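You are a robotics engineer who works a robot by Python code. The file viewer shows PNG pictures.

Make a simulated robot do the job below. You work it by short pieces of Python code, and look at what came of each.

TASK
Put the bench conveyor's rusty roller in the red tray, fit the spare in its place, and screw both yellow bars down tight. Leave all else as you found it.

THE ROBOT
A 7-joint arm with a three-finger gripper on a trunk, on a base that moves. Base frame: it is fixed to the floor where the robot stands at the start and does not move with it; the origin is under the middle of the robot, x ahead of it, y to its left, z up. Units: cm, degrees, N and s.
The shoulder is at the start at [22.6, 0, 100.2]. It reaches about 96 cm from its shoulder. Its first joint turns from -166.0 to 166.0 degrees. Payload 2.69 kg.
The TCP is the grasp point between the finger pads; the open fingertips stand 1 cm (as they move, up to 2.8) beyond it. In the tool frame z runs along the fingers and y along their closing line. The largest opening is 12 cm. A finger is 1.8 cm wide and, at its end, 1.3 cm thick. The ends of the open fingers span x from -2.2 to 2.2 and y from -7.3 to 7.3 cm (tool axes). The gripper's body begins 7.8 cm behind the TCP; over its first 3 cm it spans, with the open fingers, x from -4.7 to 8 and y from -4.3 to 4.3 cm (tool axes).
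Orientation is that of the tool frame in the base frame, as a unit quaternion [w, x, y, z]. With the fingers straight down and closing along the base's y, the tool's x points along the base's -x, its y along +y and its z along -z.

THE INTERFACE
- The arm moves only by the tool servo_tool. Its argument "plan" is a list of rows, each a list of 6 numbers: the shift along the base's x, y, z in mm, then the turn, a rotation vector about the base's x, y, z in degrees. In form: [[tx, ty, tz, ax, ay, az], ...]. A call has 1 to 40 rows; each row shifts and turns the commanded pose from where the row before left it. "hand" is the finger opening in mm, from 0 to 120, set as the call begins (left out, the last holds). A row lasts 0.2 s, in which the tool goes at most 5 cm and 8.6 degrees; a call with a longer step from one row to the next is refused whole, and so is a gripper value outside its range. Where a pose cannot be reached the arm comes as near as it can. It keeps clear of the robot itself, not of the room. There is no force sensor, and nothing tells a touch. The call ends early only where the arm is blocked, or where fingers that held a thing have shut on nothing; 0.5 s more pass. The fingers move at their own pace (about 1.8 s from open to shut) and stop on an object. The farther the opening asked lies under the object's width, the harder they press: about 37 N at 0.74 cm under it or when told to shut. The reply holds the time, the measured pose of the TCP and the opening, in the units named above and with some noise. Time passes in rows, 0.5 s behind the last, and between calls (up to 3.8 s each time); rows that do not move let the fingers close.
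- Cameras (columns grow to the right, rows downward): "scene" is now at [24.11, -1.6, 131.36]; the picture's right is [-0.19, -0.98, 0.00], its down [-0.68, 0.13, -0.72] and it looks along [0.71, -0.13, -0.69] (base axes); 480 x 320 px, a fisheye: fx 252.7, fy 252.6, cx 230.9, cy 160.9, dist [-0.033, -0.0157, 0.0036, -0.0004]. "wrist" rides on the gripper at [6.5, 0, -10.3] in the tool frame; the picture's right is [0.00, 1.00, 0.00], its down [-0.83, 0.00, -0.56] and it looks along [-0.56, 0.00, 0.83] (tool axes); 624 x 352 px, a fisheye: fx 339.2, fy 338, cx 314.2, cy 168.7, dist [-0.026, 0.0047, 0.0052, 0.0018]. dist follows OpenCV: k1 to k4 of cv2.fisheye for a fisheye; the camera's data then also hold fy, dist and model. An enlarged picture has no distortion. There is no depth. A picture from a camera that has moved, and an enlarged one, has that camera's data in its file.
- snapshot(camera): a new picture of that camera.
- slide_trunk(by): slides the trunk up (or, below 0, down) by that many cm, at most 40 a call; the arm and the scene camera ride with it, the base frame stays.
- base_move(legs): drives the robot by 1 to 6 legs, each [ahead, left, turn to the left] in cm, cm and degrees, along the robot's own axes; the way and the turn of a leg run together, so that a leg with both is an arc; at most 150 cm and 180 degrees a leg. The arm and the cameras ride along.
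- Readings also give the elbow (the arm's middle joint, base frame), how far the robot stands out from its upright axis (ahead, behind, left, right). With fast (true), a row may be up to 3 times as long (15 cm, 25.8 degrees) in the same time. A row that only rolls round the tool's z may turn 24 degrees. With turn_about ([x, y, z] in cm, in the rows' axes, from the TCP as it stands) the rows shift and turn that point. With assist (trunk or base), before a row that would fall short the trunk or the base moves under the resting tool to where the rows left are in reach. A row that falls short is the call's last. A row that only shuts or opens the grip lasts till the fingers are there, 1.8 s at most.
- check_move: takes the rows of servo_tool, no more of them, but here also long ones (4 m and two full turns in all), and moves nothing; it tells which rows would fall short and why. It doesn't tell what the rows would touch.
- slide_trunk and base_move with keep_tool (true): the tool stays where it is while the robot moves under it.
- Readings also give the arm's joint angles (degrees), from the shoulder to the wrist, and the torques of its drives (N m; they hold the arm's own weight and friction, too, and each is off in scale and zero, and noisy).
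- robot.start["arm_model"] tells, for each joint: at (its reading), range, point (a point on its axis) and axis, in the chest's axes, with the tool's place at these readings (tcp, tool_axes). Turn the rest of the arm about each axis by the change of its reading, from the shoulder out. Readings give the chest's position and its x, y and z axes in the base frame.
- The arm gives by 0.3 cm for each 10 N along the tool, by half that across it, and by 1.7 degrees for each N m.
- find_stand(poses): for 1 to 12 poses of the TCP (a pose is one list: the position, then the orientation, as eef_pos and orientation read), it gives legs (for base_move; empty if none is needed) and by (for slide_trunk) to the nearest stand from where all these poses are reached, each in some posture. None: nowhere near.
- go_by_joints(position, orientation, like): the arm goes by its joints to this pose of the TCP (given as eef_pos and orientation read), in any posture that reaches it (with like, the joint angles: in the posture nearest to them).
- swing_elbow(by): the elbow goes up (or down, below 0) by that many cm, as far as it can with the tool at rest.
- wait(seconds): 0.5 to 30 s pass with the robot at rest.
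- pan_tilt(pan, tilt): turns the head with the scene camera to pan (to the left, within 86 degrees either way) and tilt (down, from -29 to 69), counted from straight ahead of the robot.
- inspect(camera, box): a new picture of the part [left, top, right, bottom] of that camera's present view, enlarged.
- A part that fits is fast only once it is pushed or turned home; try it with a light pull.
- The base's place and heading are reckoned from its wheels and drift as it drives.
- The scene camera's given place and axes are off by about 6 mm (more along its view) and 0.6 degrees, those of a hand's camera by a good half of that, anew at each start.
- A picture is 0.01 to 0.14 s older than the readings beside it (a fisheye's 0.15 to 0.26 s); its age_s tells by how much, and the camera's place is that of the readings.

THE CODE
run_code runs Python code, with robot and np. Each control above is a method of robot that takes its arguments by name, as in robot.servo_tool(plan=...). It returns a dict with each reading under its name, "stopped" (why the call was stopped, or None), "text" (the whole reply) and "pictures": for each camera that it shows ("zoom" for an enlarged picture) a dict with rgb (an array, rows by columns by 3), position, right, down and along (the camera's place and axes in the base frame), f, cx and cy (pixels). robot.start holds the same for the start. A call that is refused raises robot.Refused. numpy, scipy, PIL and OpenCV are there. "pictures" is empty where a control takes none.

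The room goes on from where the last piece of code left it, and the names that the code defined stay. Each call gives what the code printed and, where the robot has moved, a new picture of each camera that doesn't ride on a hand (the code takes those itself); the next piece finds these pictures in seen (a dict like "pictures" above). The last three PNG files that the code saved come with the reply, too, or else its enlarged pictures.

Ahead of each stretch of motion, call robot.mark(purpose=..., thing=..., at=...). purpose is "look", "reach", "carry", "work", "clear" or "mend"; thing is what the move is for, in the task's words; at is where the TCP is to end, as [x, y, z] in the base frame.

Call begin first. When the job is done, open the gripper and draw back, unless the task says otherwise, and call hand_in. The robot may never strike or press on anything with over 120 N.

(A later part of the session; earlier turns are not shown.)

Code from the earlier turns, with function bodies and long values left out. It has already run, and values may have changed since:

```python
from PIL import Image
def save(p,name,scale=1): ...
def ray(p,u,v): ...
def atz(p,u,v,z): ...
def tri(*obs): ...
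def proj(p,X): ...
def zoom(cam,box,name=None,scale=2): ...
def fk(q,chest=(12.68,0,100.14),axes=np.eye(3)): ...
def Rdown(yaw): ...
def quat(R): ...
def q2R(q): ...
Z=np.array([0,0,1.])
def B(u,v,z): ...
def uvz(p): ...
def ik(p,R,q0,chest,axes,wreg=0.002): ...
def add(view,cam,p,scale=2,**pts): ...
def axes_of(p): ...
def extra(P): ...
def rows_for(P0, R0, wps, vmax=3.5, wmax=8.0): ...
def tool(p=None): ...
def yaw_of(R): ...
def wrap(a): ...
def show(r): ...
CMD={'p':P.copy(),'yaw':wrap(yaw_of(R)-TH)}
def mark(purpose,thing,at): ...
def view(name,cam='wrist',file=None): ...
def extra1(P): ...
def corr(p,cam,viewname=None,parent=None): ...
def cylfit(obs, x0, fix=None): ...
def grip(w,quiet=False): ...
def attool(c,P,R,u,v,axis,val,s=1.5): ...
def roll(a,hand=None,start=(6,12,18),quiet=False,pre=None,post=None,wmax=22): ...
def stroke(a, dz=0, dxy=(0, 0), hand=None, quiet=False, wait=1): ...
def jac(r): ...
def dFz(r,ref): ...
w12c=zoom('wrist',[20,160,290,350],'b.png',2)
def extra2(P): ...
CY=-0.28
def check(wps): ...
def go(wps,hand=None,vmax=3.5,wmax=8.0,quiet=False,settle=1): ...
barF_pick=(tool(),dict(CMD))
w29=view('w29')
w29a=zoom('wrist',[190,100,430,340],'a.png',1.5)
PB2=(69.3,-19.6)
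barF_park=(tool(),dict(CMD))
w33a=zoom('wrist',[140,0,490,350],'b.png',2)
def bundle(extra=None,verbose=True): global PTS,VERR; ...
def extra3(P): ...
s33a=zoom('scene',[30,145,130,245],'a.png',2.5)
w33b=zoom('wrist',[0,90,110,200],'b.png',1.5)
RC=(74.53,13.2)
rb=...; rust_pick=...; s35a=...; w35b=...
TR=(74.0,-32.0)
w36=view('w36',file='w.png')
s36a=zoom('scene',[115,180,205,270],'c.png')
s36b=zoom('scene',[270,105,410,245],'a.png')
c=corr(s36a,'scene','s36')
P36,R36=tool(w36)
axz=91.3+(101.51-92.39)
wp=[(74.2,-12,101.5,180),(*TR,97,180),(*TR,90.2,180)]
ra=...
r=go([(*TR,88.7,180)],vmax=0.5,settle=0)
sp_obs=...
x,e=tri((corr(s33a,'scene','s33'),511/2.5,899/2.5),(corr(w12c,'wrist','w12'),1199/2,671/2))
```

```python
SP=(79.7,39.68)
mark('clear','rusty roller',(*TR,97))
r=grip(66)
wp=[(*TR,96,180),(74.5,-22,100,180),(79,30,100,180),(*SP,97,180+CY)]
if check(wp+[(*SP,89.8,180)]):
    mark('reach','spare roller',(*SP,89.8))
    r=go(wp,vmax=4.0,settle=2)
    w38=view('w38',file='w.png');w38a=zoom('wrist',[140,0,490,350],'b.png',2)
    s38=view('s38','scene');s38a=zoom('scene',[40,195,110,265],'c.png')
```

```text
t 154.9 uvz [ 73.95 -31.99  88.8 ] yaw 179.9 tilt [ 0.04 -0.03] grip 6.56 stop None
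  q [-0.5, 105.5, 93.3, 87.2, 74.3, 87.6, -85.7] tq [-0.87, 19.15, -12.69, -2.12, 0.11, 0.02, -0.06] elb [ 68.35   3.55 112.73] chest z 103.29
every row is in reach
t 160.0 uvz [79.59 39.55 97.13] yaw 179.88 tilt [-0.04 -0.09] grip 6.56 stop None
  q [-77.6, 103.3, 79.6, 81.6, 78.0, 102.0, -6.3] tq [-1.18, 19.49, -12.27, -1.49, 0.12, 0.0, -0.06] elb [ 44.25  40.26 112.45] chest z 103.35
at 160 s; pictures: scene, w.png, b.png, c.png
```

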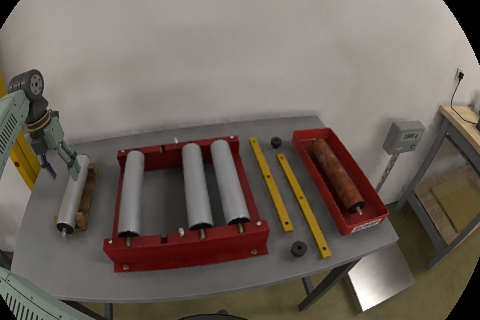

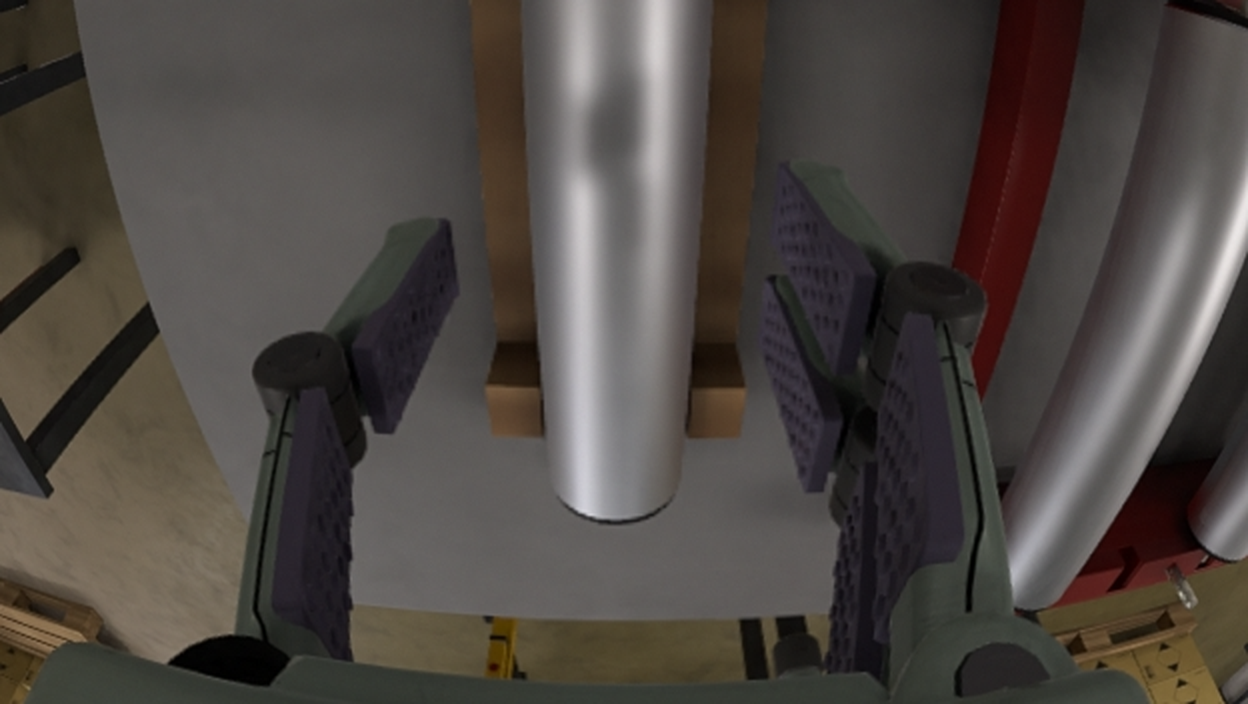

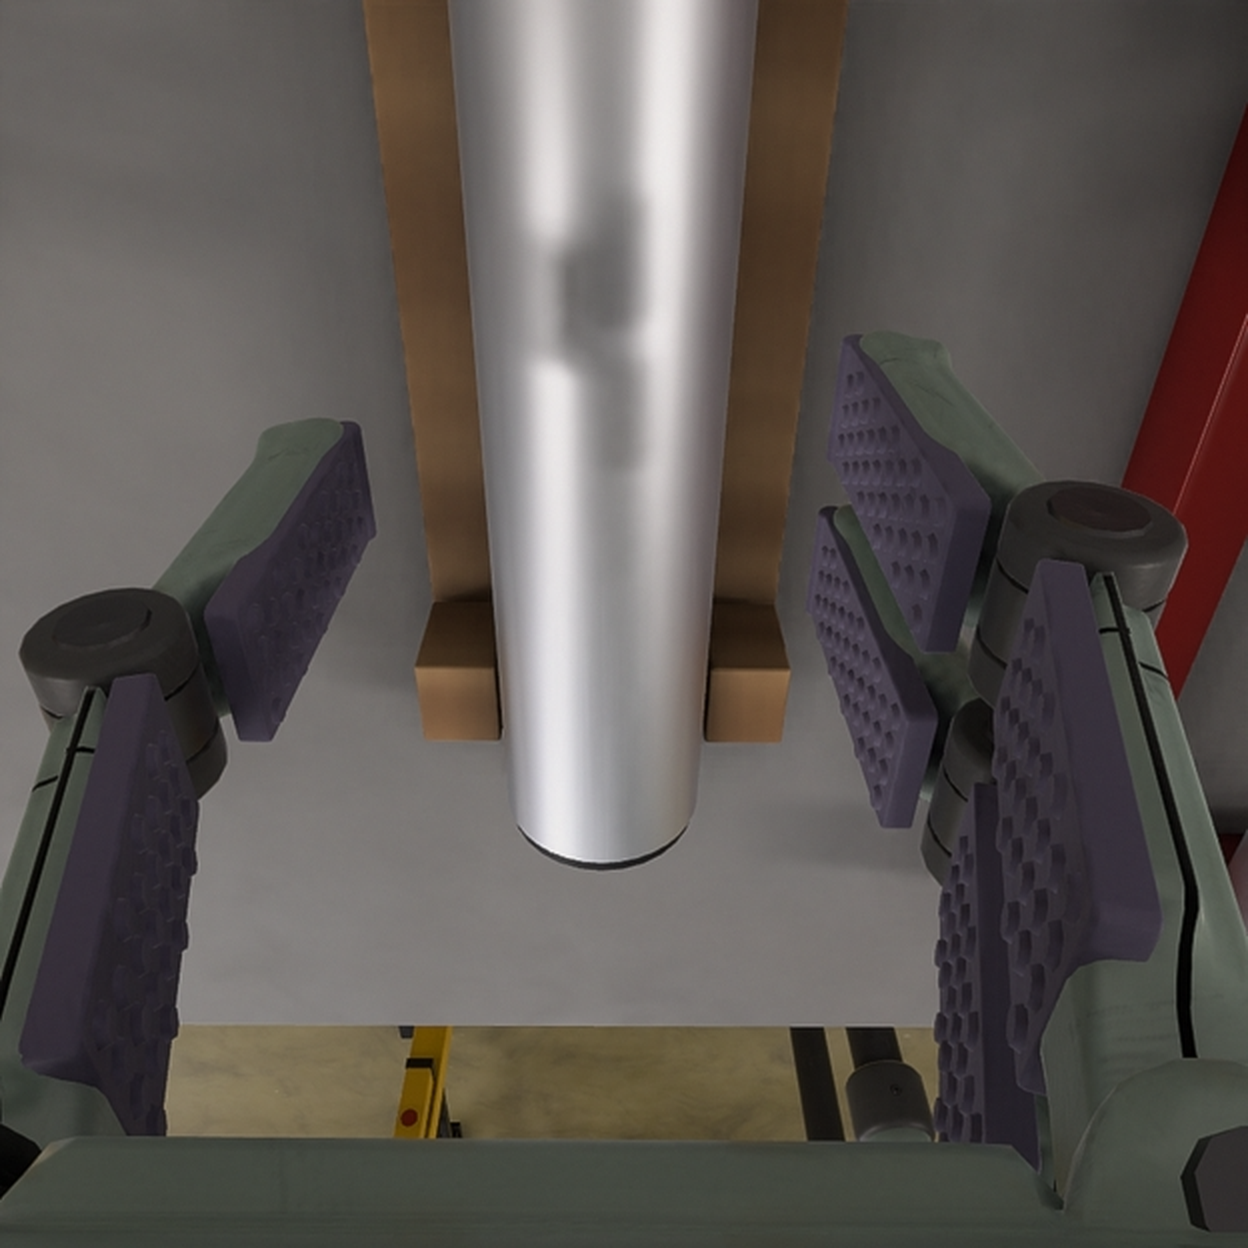

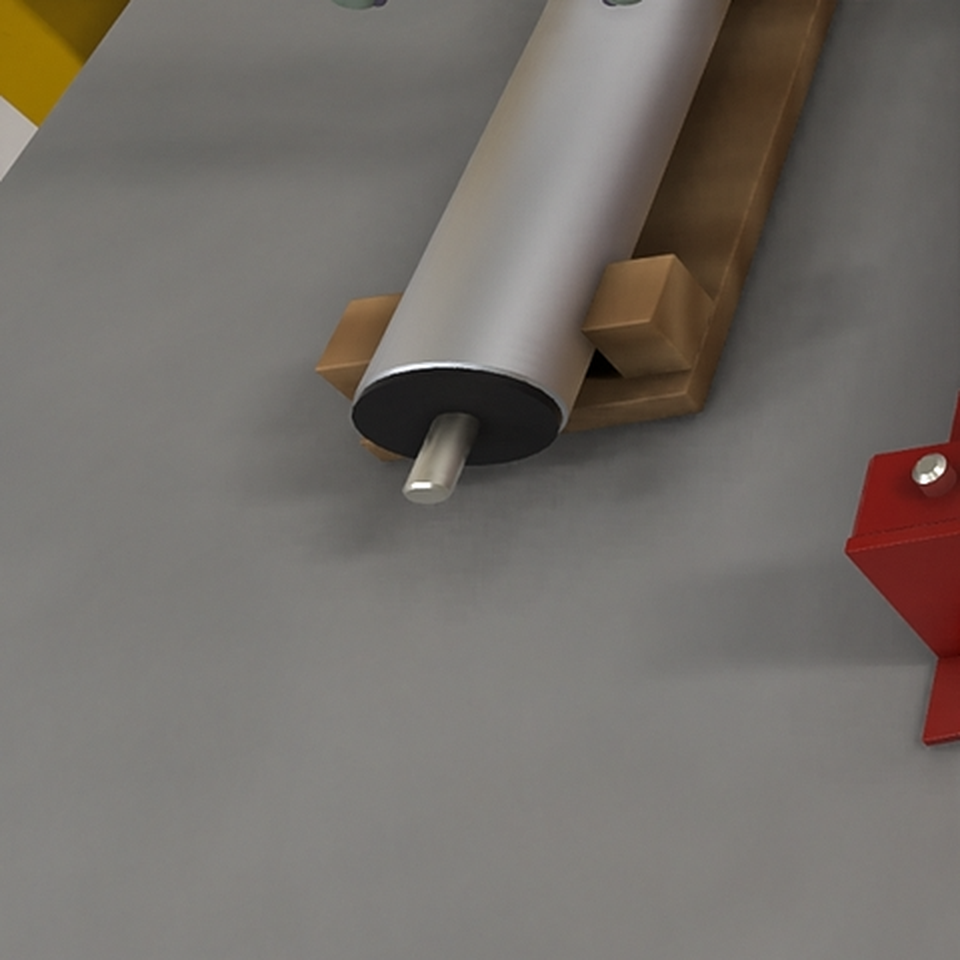

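```python
print('rusty rim',uvz(atz(corr(w33a,'wrist','w33'),598/2,867.5/2,91.3+2.4)),'spare rim',uvz(atz(corr(w38a,'wrist','w38'),603/2,868.5/2,88.8+2.4)))
print(cylfit(sp_obs+[(corr(w38a,'wrist','w38'),2,[(448,0),(510,800),(757,0),(696,800)])],[39.6,89,39.6,89,2.5],lambda x:[x[1]-x[3]]))
print(cylfit([(corr(w33a,'wrist','w33'),2,[(433,0),(503,790),(741,0),(692,790)]),(corr(w12c,'wrist','w12'),2,[(200,23),(1000,32),(230,236),(830,241)])],[13,91.3,13,91.3,2.5],lambda x:[x[1]-x[3]]))
print(uvz(rust_pick[0][0]))
s38b=zoom('scene',[105,115,255,265],'c.png',2.5)
A=np.hstack([w33a['rgb'][380:450,240:360],w38a['rgb'][380:450,240:360]]);Image.fromarray(A).resize((240*6,70*6),Image.LANCZOS).save('a.png')
```

```text
rusty rim [62.18 13.18 93.7 ] spare rim [67.09 39.6  91.2 ]
(array([39.67, 88.87, 39.49, 88.89,  2.49]), array([ 0.03,  0.03, -0.13, -0.04,  0.08,  0.06, -0.03, -0.02,  0.03,
       -0.01, -0.01,  0.04, -0.05,  0.  ,  0.05, -0.02, -0.02]))
(array([13.24, 91.41, 13.08, 91.41,  2.47]), array([ 0.  ,  0.01, -0.01,  0.02,  0.  , -0.02, -0.  , -0.01,  0.  ]))
[74.49 13.14 92.39]
at 160 s; pictures: c.png, a.png
```

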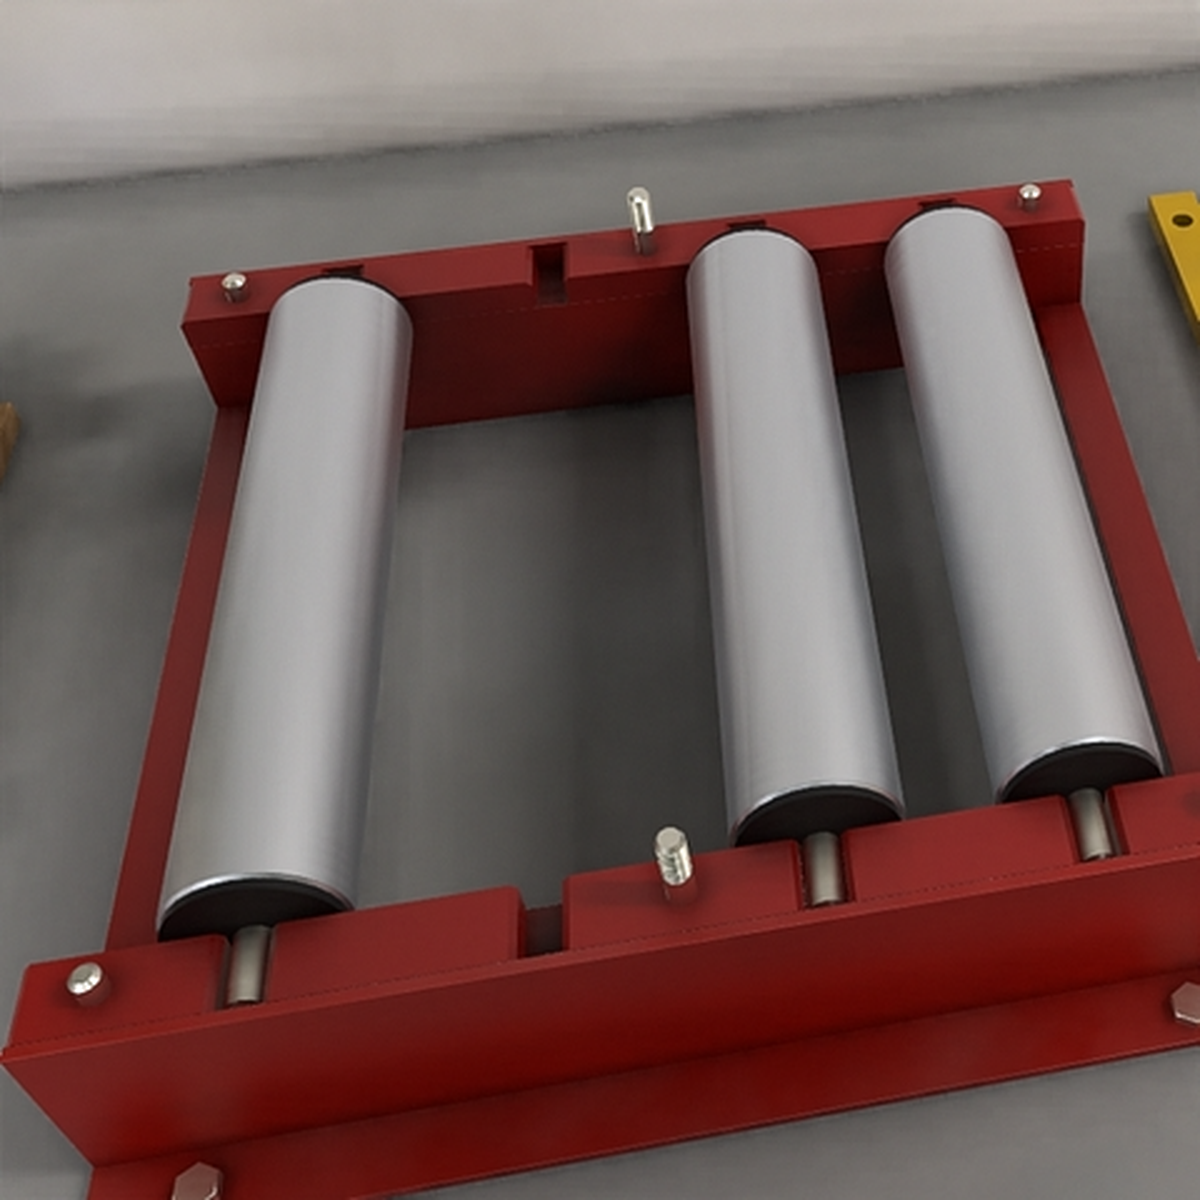

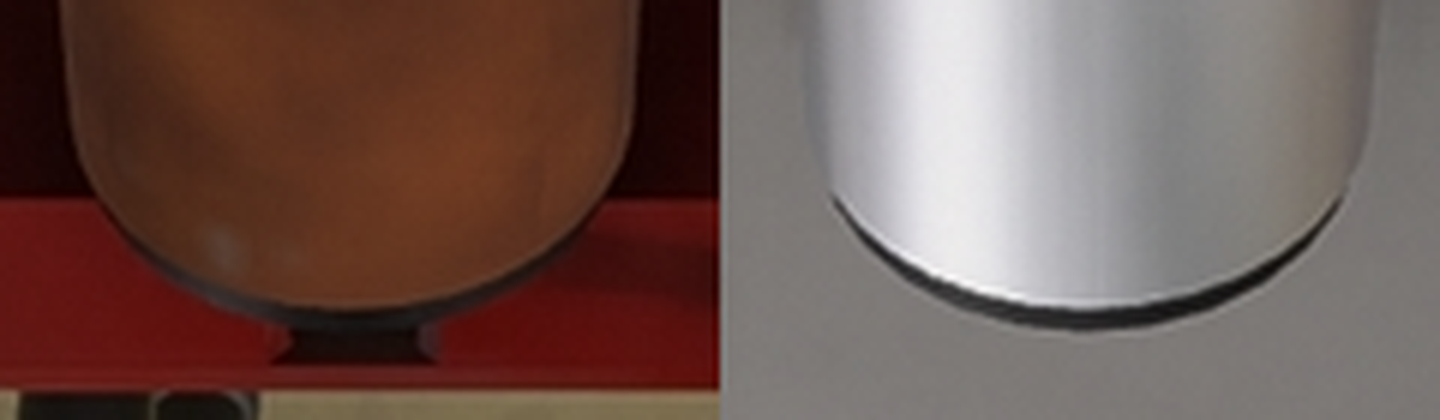

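```python
SP=(79.55,39.62)
r=go([(*SP,89.75,180+CY)],vmax=1.8,hand=60);ra=r
r=grip(35);spare_pick=(tool(),dict(CMD))
w39=view('w39');w39a=zoom('wrist',[140,0,490,350]);w39b=zoom('wrist',[230,200,390,352])
Image.fromarray(np.hstack([w35b['rgb'],w39b['rgb']])).save('a.png')
if 4.7<r['grip_width']<5.2:
    mark('carry','spare roller',(*RC,92.3))
    r=go([(*SP,93,180+CY)],vmax=1.5,settle=0,quiet=True)
    r=go([(*SP,99,180+CY),(78.5,33,101.5,180+CY),(74.53,13.25,101.5,180+CY)],vmax=3,settle=2)
    w40=view('w40',file='w.png');w40b=zoom('wrist',[230,200,390,352])
    s40=view('s40','scene');s40a=zoom('scene',[115,180,205,270],'c.png')
```

```text
t 161.9 uvz [79.64 39.41 89.94] yaw 179.83 tilt [ 0.02 -0.08] grip 5.97 stop None
  q [-79.0, 98.1, 84.1, 86.2, 82.2, 96.4, -7.9] tq [-0.75, 19.61, -13.45, -1.31, -0.06, 0.09, 0.0] elb [ 43.75  41.21 108.77] chest z 103.35
t 162.8 uvz [79.63 39.44 89.96] yaw 179.84 tilt [ 0.04 -0.05] grip 4.91 stop None
  q [-79.0, 98.1, 84.1, 86.2, 82.2, 96.4, -7.9] tq [-0.02, 18.83, -12.76, -0.96, -0.34, 0.11, -0.04] elb [ 43.75  41.21 108.77] chest z 103.35
t 168.0 uvz [ 74.52  13.06 101.47] yaw 179.89 tilt [-0.02 -0.02] grip 4.91 stop None
  q [-69.9, 112.3, 71.0, 110.5, 62.1, 98.6, -46.2] tq [-1.35, 13.66, -14.12, -4.46, -0.02, 0.09, 0.03] elb [ 47.72  36.26 118.29] chest z 103.31
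at 168 s; pictures: scene, a.png, w.png, c.png
```

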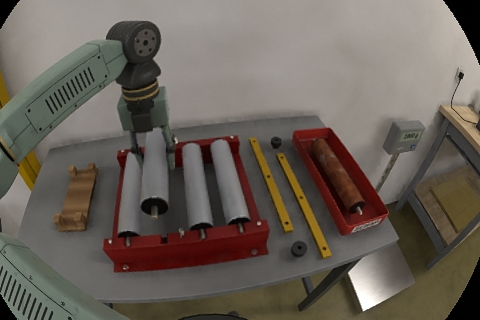

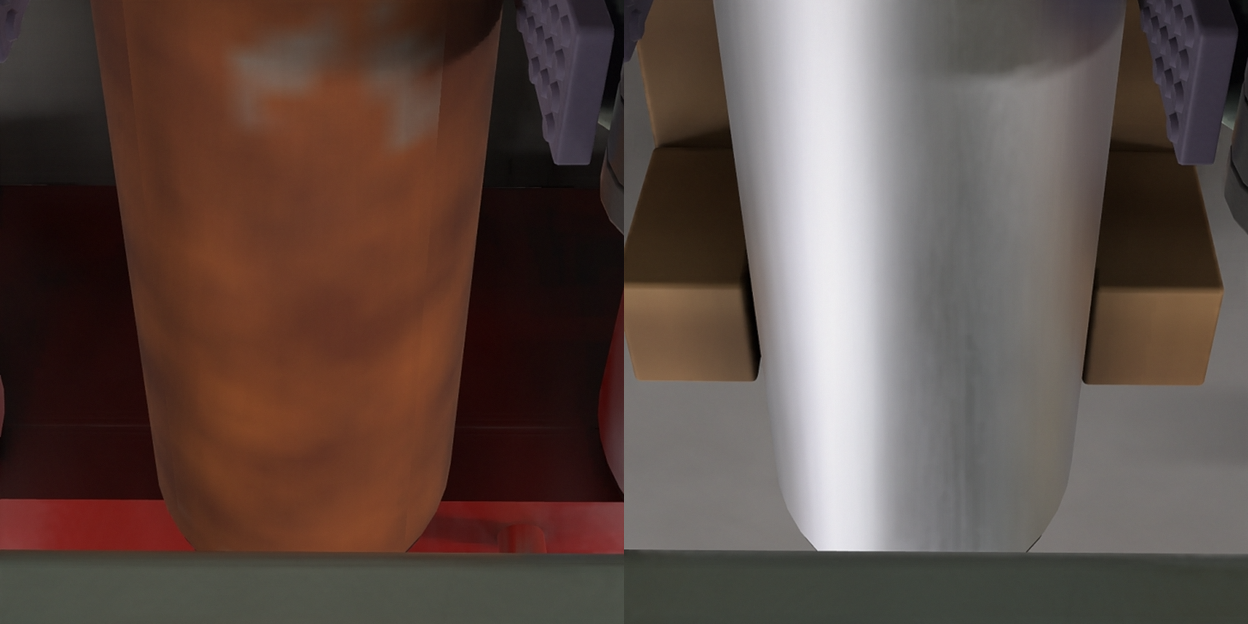

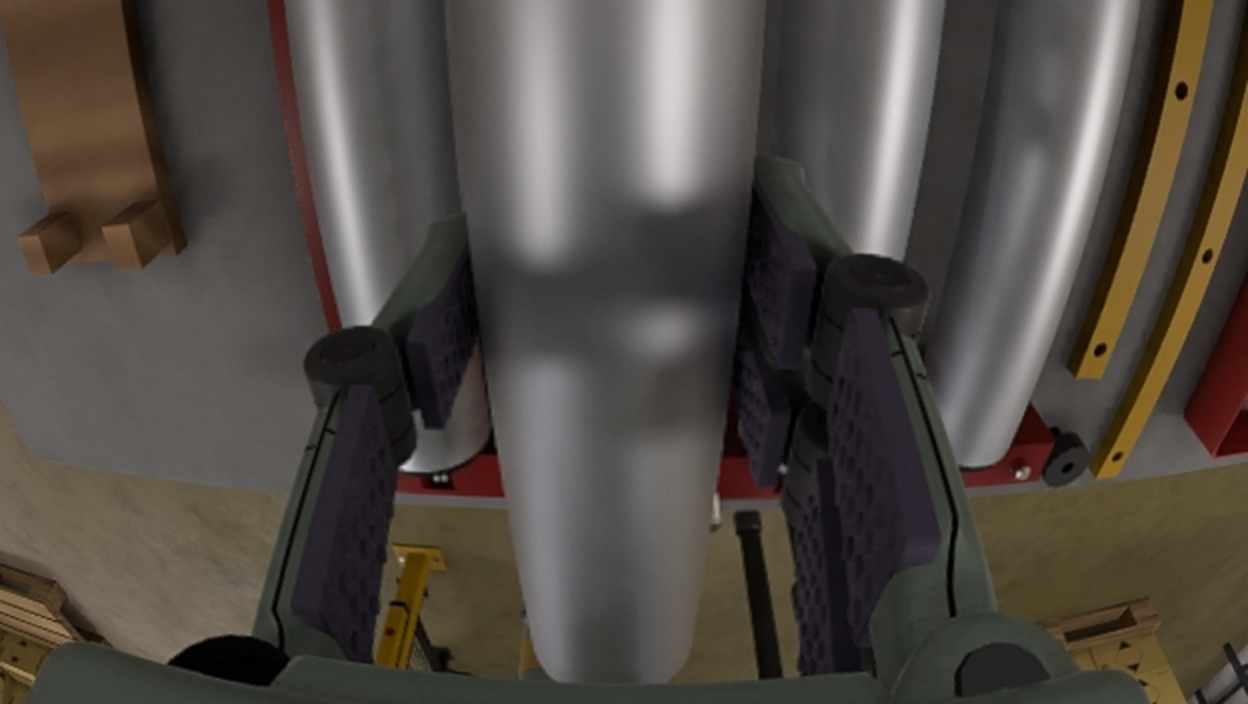

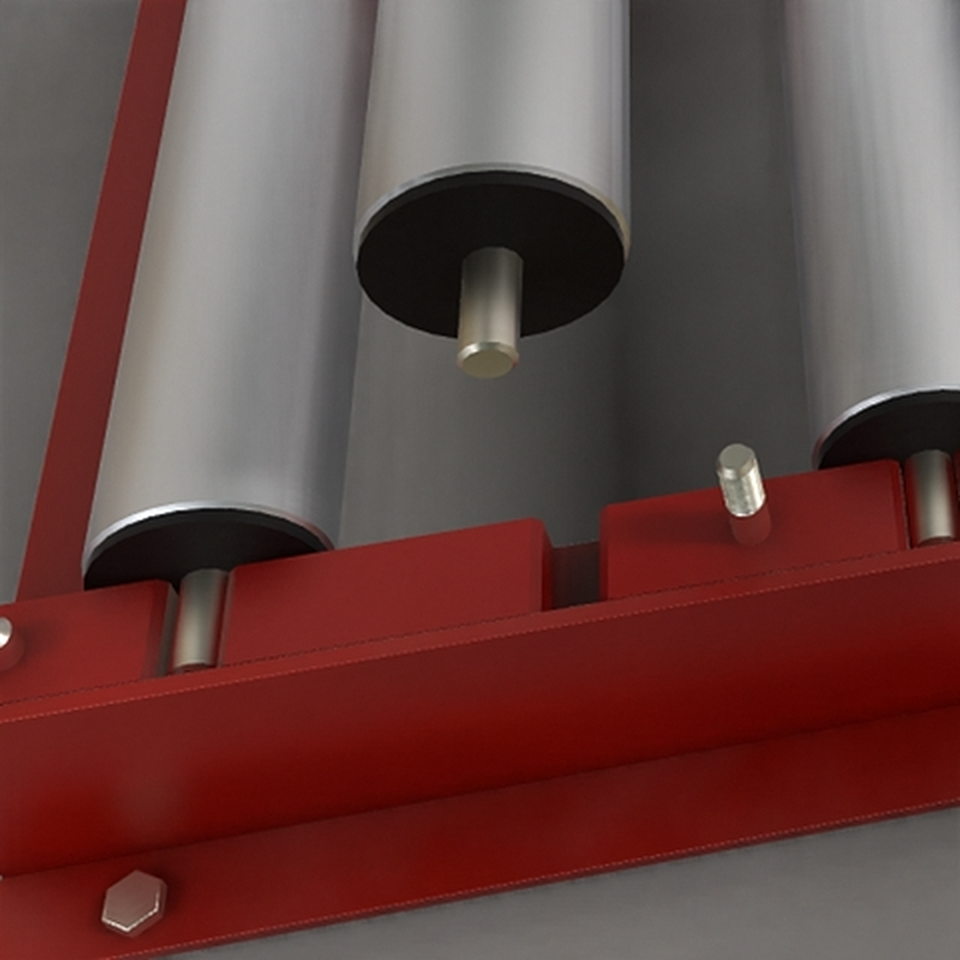

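```python
r=go([(74.57,13.32,94.0,180+CY-0.1)],vmax=1.8,settle=2);ra=r
w41=view('w41');w41b=zoom('wrist',[230,200,390,352])
s41=view('s41','scene');s41a=zoom('scene',[140,205,200,265],'c.png');s41b=zoom('scene',[125,125,205,205],'b.png')
c=corr(s41a,'scene','s41');P,R=tool(w41)
c35=corr(s35a,'scene','s35');tip0=atz(c35,433/2,567/2,91.4+.45);print(uvz(tip0))
print('tip if straight above its seat',proj(c,[tip0+Z*(P[2]-92.39)])*2)
```

```text
t 169.9 uvz [74.53 13.1  94.07] yaw 179.84 tilt [-0.15 -0.14] grip 4.91 stop None
  q [-70.4, 107.6, 78.3, 116.5, 69.0, 92.2, -48.1] tq [-0.05, 13.8, -14.22, -3.77, 0.2, -0.02, 0.01] elb [ 48.18  37.63 114.94] chest z 103.31
[59.78 13.24 91.85]
tip if straight above its seat [[410.22 509.24]]
at 170 s; pictures: scene, c.png, b.png
```

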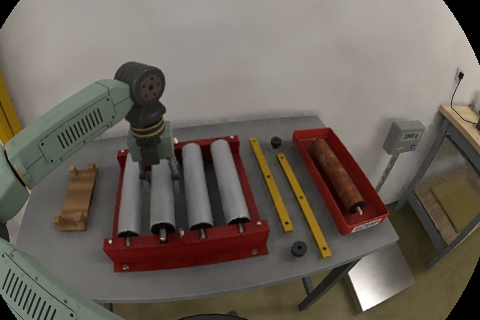

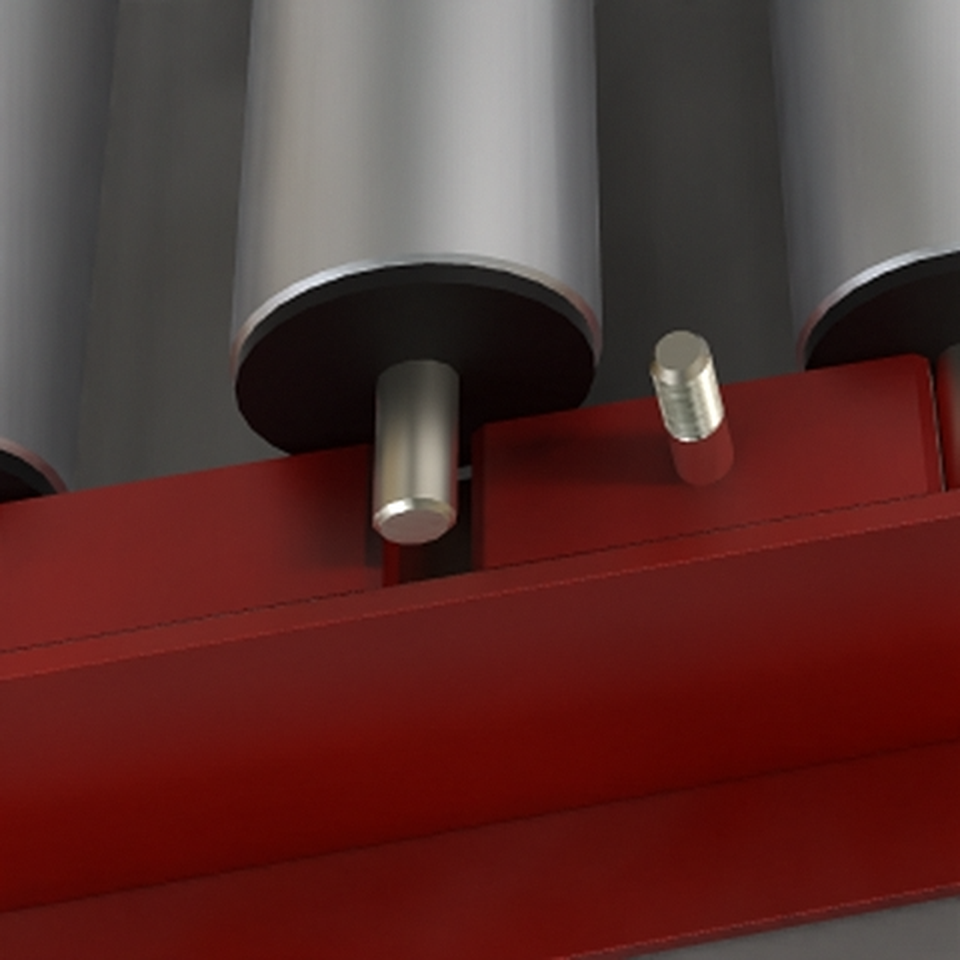

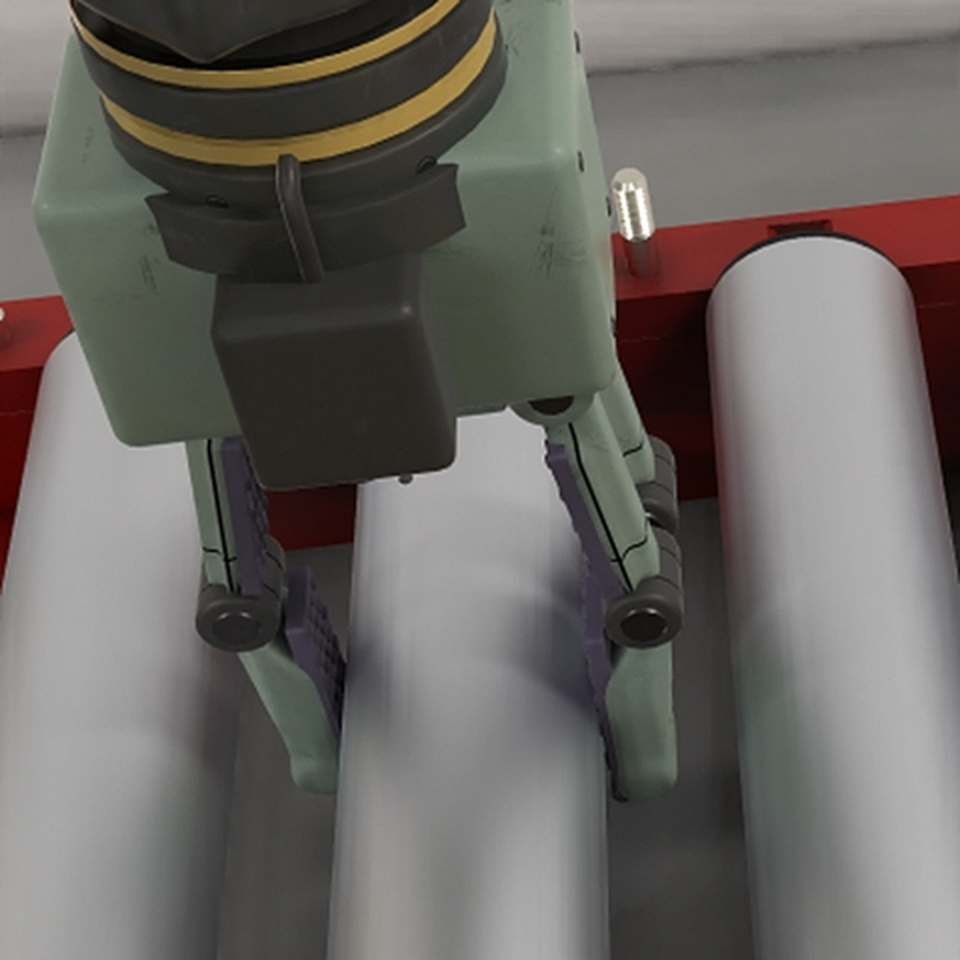

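```python
r=go([(74.55,13.35,92.05,180+CY-0.1)],vmax=0.5,settle=1);print(dFz(r,ra))
w42=view('w42');w42b=zoom('wrist',[230,200,390,352])
Image.fromarray(np.hstack([w35b['rgb'],w42b['rgb']])).save('a.png')
s42=view('s42','scene');s42a=zoom('scene',[140,205,200,265],'c.png')
```

```text
t 171.4 uvz [74.53 13.21 92.25] yaw 179.76 tilt [ 0.08 -0.12] grip 4.91 stop None
  q [-70.5, 106.5, 80.2, 117.6, 70.8, 90.7, -48.4] tq [-1.36, 13.65, -11.76, -2.06, -0.42, 0.52, 0.2] elb [ 48.05  38.23 114.13] chest z 103.33
-6.231179139950353
at 171 s; pictures: scene, a.png, c.png
```

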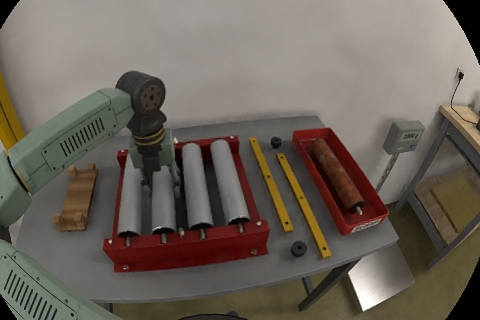

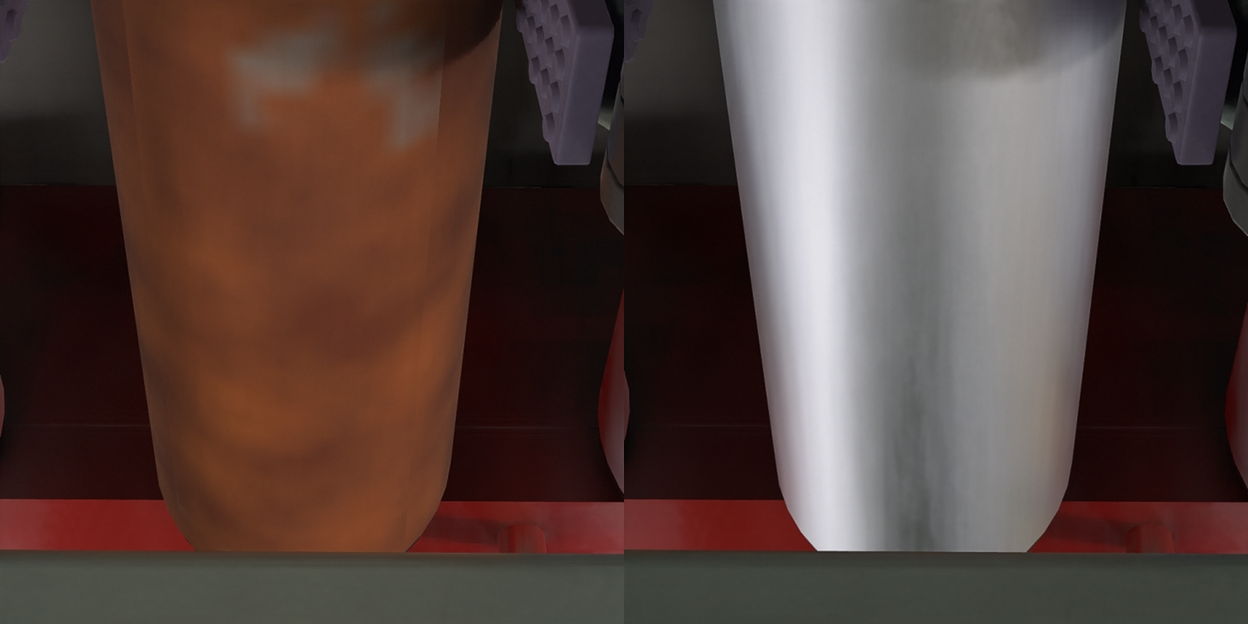

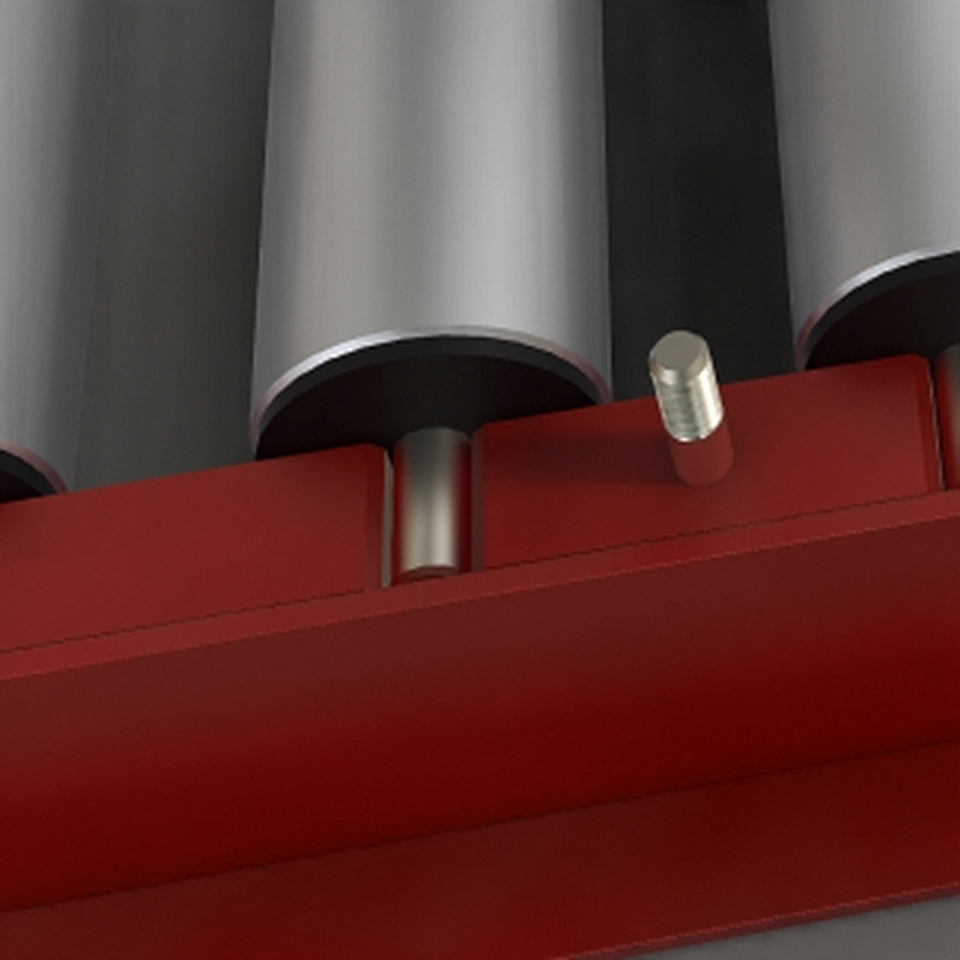

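```python
mark('clear','spare roller',(*RC,99))
r=grip(60)
r=go([(74.55,13.25,97.5,180)],vmax=2.5,settle=0,quiet=True)
mark('reach','far yellow bar',(*PB2,88))
r=go([(74,9,99.5,180),(70,-15,99,180.2),(*PB2,95,180.2),(*PB2,87.9,180.2)],hand=36,vmax=3,settle=2)
w43=view('w43');w43a=zoom('wrist',[190,100,430,340],'a.png',1.5)
print(uvz(barF_park[0][0]),uvz(barF_pick[0][0]),barF_pick[1],uvz(barF_pick[1]['p']))
```

```text
t 172.2 uvz [74.38 13.38 92.12] yaw 179.49 tilt [-0.12 -0.14] grip 5.97 stop None
  q [-70.5, 106.3, 80.4, 117.7, 71.0, 90.6, -48.1] tq [-0.59, 13.55, -11.89, -2.74, 0.02, 0.09, 0.02] elb [ 48.21  38.02 114.32] chest z 103.32
t 177.5 uvz [ 69.13 -19.73  87.85] yaw -179.97 tilt [ 0.01 -0.1 ] grip 3.58 stop None
  q [-21.7, 105.6, 87.9, 113.7, 74.9, 85.5, -91.7] tq [-0.82, 14.16, -12.73, -2.52, 0.04, 0.06, 0.01] elb [ 66.77  16.48 113.24] chest z 103.43
[ 69.32 -19.72  87.96] [88.37  9.24 94.95] {'p': array([ 86.15, -21.91,  94.85]), 'yaw': 269.72} [88.4   9.34 94.85]
at 178 s; pictures: scene, a.png
```

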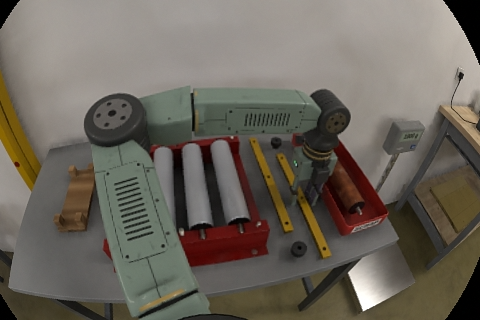

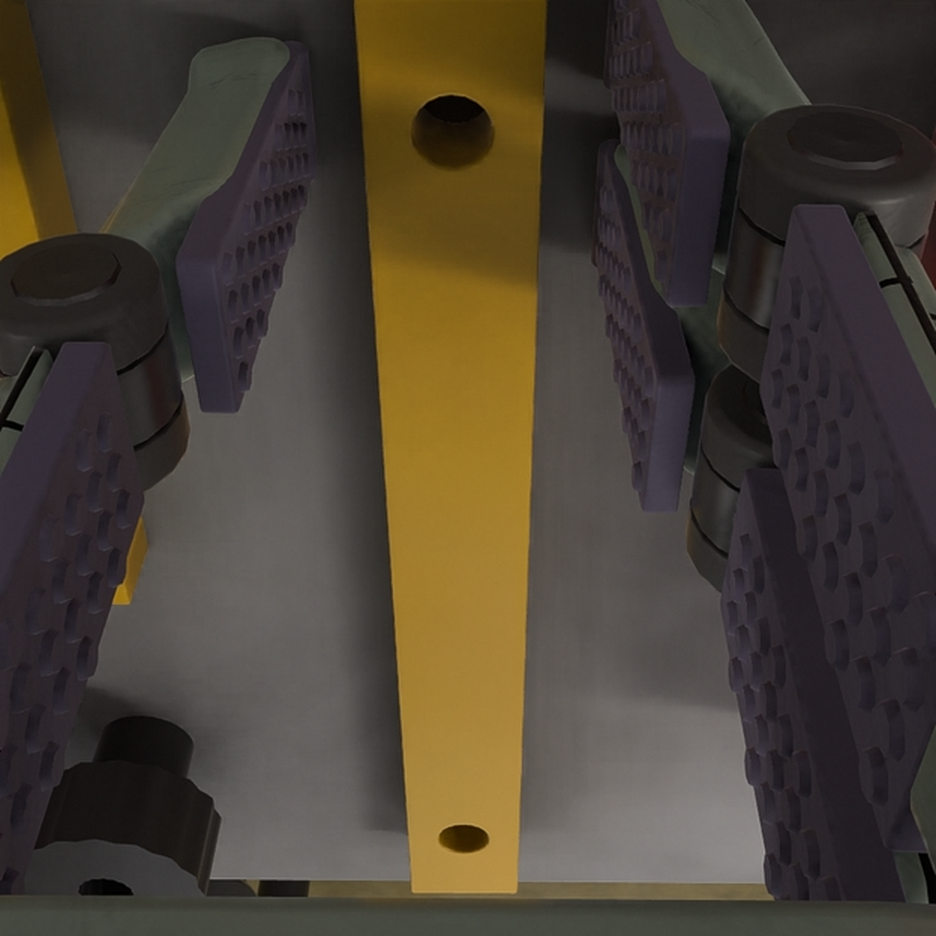

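```python
r=grip(10)
w44=view('w44');w44a=zoom('wrist',[190,100,430,340],'a.png',1.5);P44,R44=tool(w44)
mark('carry','far yellow bar',(88.4,9.1,94.8))
r=go([(*PB2,91,180.2)],vmax=1.5,settle=0,quiet=True)
r=go([(*PB2,99.5,180),(78,-7,101,215),(88.4,9.15,100.5,270+CY),(88.4,9.15,98.3,270+CY)],settle=2);ra=r
w45=view('w45');w45a=zoom('wrist',[190,100,430,340],'b.png',1.5)
s45=view('s45','scene');s45a=zoom('scene',[105,90,255,240],'c.png',2.5)
```

```text
t 178.5 uvz [ 69.14 -19.72  87.85] yaw -179.93 tilt [ 0.02 -0.11] grip 2.11 stop None
  q [-21.7, 105.6, 87.9, 113.7, 74.9, 85.5, -91.7] tq [-0.47, 14.39, -12.5, -2.22, 0.02, 0.08, -0.01] elb [ 66.77  16.48 113.24] chest z 103.43
t 183.8 uvz [88.36  9.06 98.34] yaw -90.49 tilt [-0.21  0.08] grip 2.11 stop None
  q [-47.4, 111.1, 85.3, 84.8, 69.3, 96.4, -128.8] tq [-0.31, 18.78, -13.1, -3.38, 0.1, 0.19, 0.01] elb [ 58.84  29.33 116.68] chest z 103.39
at 184 s; pictures: scene, a.png, b.png, c.png
```

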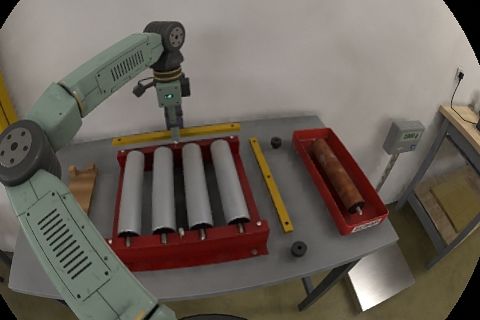

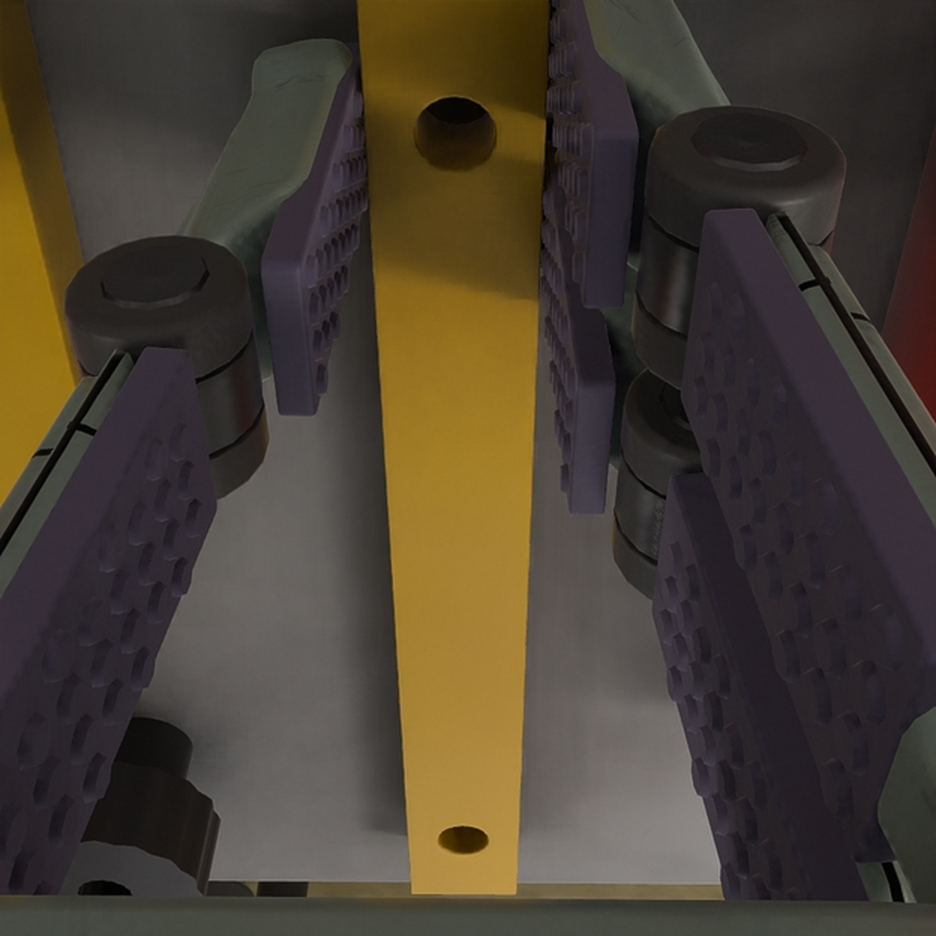

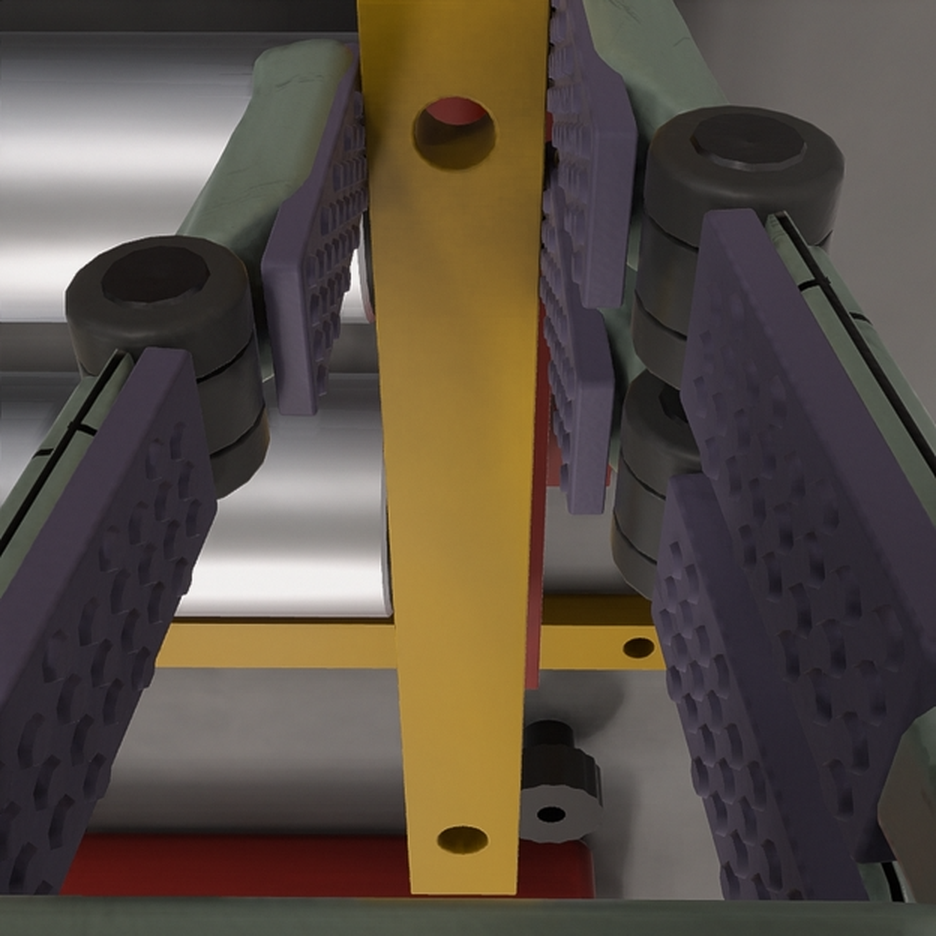

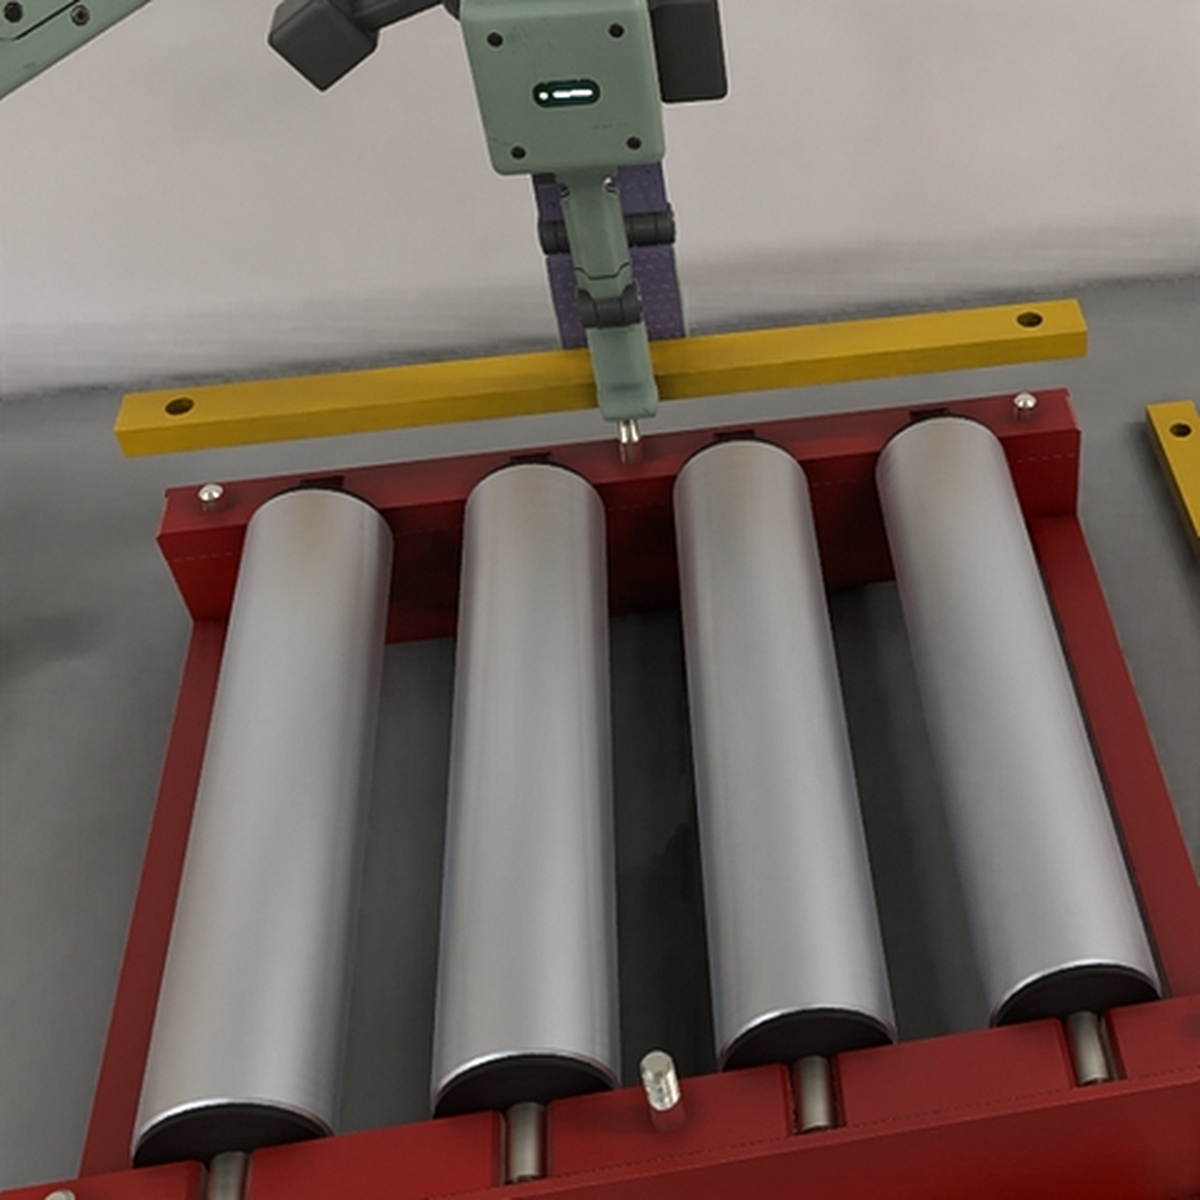

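```python
def inhand(p,vname,wv,pc,pe,s=1.5):
    # bar holes in the tool frame, for a bar that lies level in this view, holes 15.03 apart
    c=corr(p,'wrist',vname);P,R=tool(wv)
    def L(z): return np.linalg.norm(atz(c,pc[0]/s,pc[1]/s,z)-atz(c,pe[0]/s,pe[1]/s,z))
    z0=P[2]-1.7;z=z0+(15.03-L(z0))/(L(z0+1)-L(z0))
    a=atz(c,pc[0]/s,pc[1]/s,z);b=atz(c,pe[0]/s,pe[1]/s,z)
    return R.T@(a-P),R.T@(b-P),uvz(a),uvz(b)
h0=inhand(w29a,'w29',w29,(455,140),(463,837));print(h0)
h1=inhand(w44a,'w44',w44,(455,133),(463,840));print(h1)
P,R=tool(w45);print('now',uvz(P+R@h1[0]),uvz(P+R@h1[1]),uvz(P+R@(2*h1[0]-h1[1])))
c=corr(s45a,'scene','s45');zz=(P+R@h1[0])[2]
print('scene holes',uvz(atz(c,179/2.5,406/2.5,zz)),uvz(atz(c,1029/2.5,320/2.5,zz)),'pins',uvz(atz(c,210/2.5,490/2.5,92.93)),uvz(atz(c,1024/2.5,398/2.5,92.93)))
```

```text
(array([0.16, 0.03, 1.64]), array([-14.87,  -0.03,   1.69]), array([88.39,  9.4 , 93.31]), array([88.26, -5.63, 93.31]))
(array([0.29, 0.03, 1.57]), array([-14.74,  -0.02,   1.57]), array([ 69.43, -19.75,  86.28]), array([ 54.4 , -19.72,  86.28]))
now [88.38  9.35 96.77] [88.2  -5.67 96.76] [88.56 24.38 96.79]
scene holes [88.36 24.29 96.77] [87.88 -5.68 96.77] pins [88.38 24.39 92.93] [88.17 -5.59 92.93]
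at 184 s; pictures: none, as the robot has not moved
```

```python
r=go([(88.41,9.2,96.9,269.9)],vmax=0.5,settle=0);F=dFz(r,ra);print(F)
if F>-7 and tool()[0][2]<97.2:
    r=go([(88.41,9.2,95.1,269.9)],vmax=0.5,settle=0);F=dFz(r,ra);print(F)
    if F>-7 and tool()[0][2]<95.4:
        r=go([(88.41,9.2,94.5,269.9)],vmax=0.4,settle=0);F=dFz(r,ra);print(F)
w46=view('w46');w46a=zoom('wrist',[190,100,430,340],'b.png',1.5)
s46=view('s46','scene');s46a=zoom('scene',[105,90,255,240],'c.png',2.5)
```

```text
t 185.1 uvz [88.36  8.98 96.87] yaw -90.13 tilt [-0.27  0.08] grip 2.11 stop None
  q [-47.5, 110.2, 86.3, 85.7, 70.0, 95.2, -129.6] tq [-0.93, 18.36, -13.41, -2.77, 0.16, 0.04, -0.03] elb [ 58.83  29.31 116.22] chest z 103.39
-0.40928545223637103
t 186.5 uvz [88.47  9.21 95.12] yaw -90.1 tilt [-0.21  0.05] grip 2.11 stop None
  q [-47.9, 109.0, 87.3, 86.9, 71.0, 93.7, -129.9] tq [-0.52, 18.48, -13.32, -2.81, 0.17, 0.04, -0.02] elb [ 59.04  29.56 115.3 ] chest z 103.39
-0.33170135139206186
t 187.5 uvz [88.33  9.09 94.91] yaw -90.0 tilt [0.09 0.03] grip 2.11 stop None
  q [-48.0, 108.8, 87.5, 87.5, 71.3, 93.2, -130.2] tq [0.36, 15.84, -10.7, -2.31, 0.21, -0.17, 0.01] elb [ 58.83  29.78 115.19] chest z 103.41
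-7.179113518217485
at 188 s; pictures: scene, b.png, c.png
```

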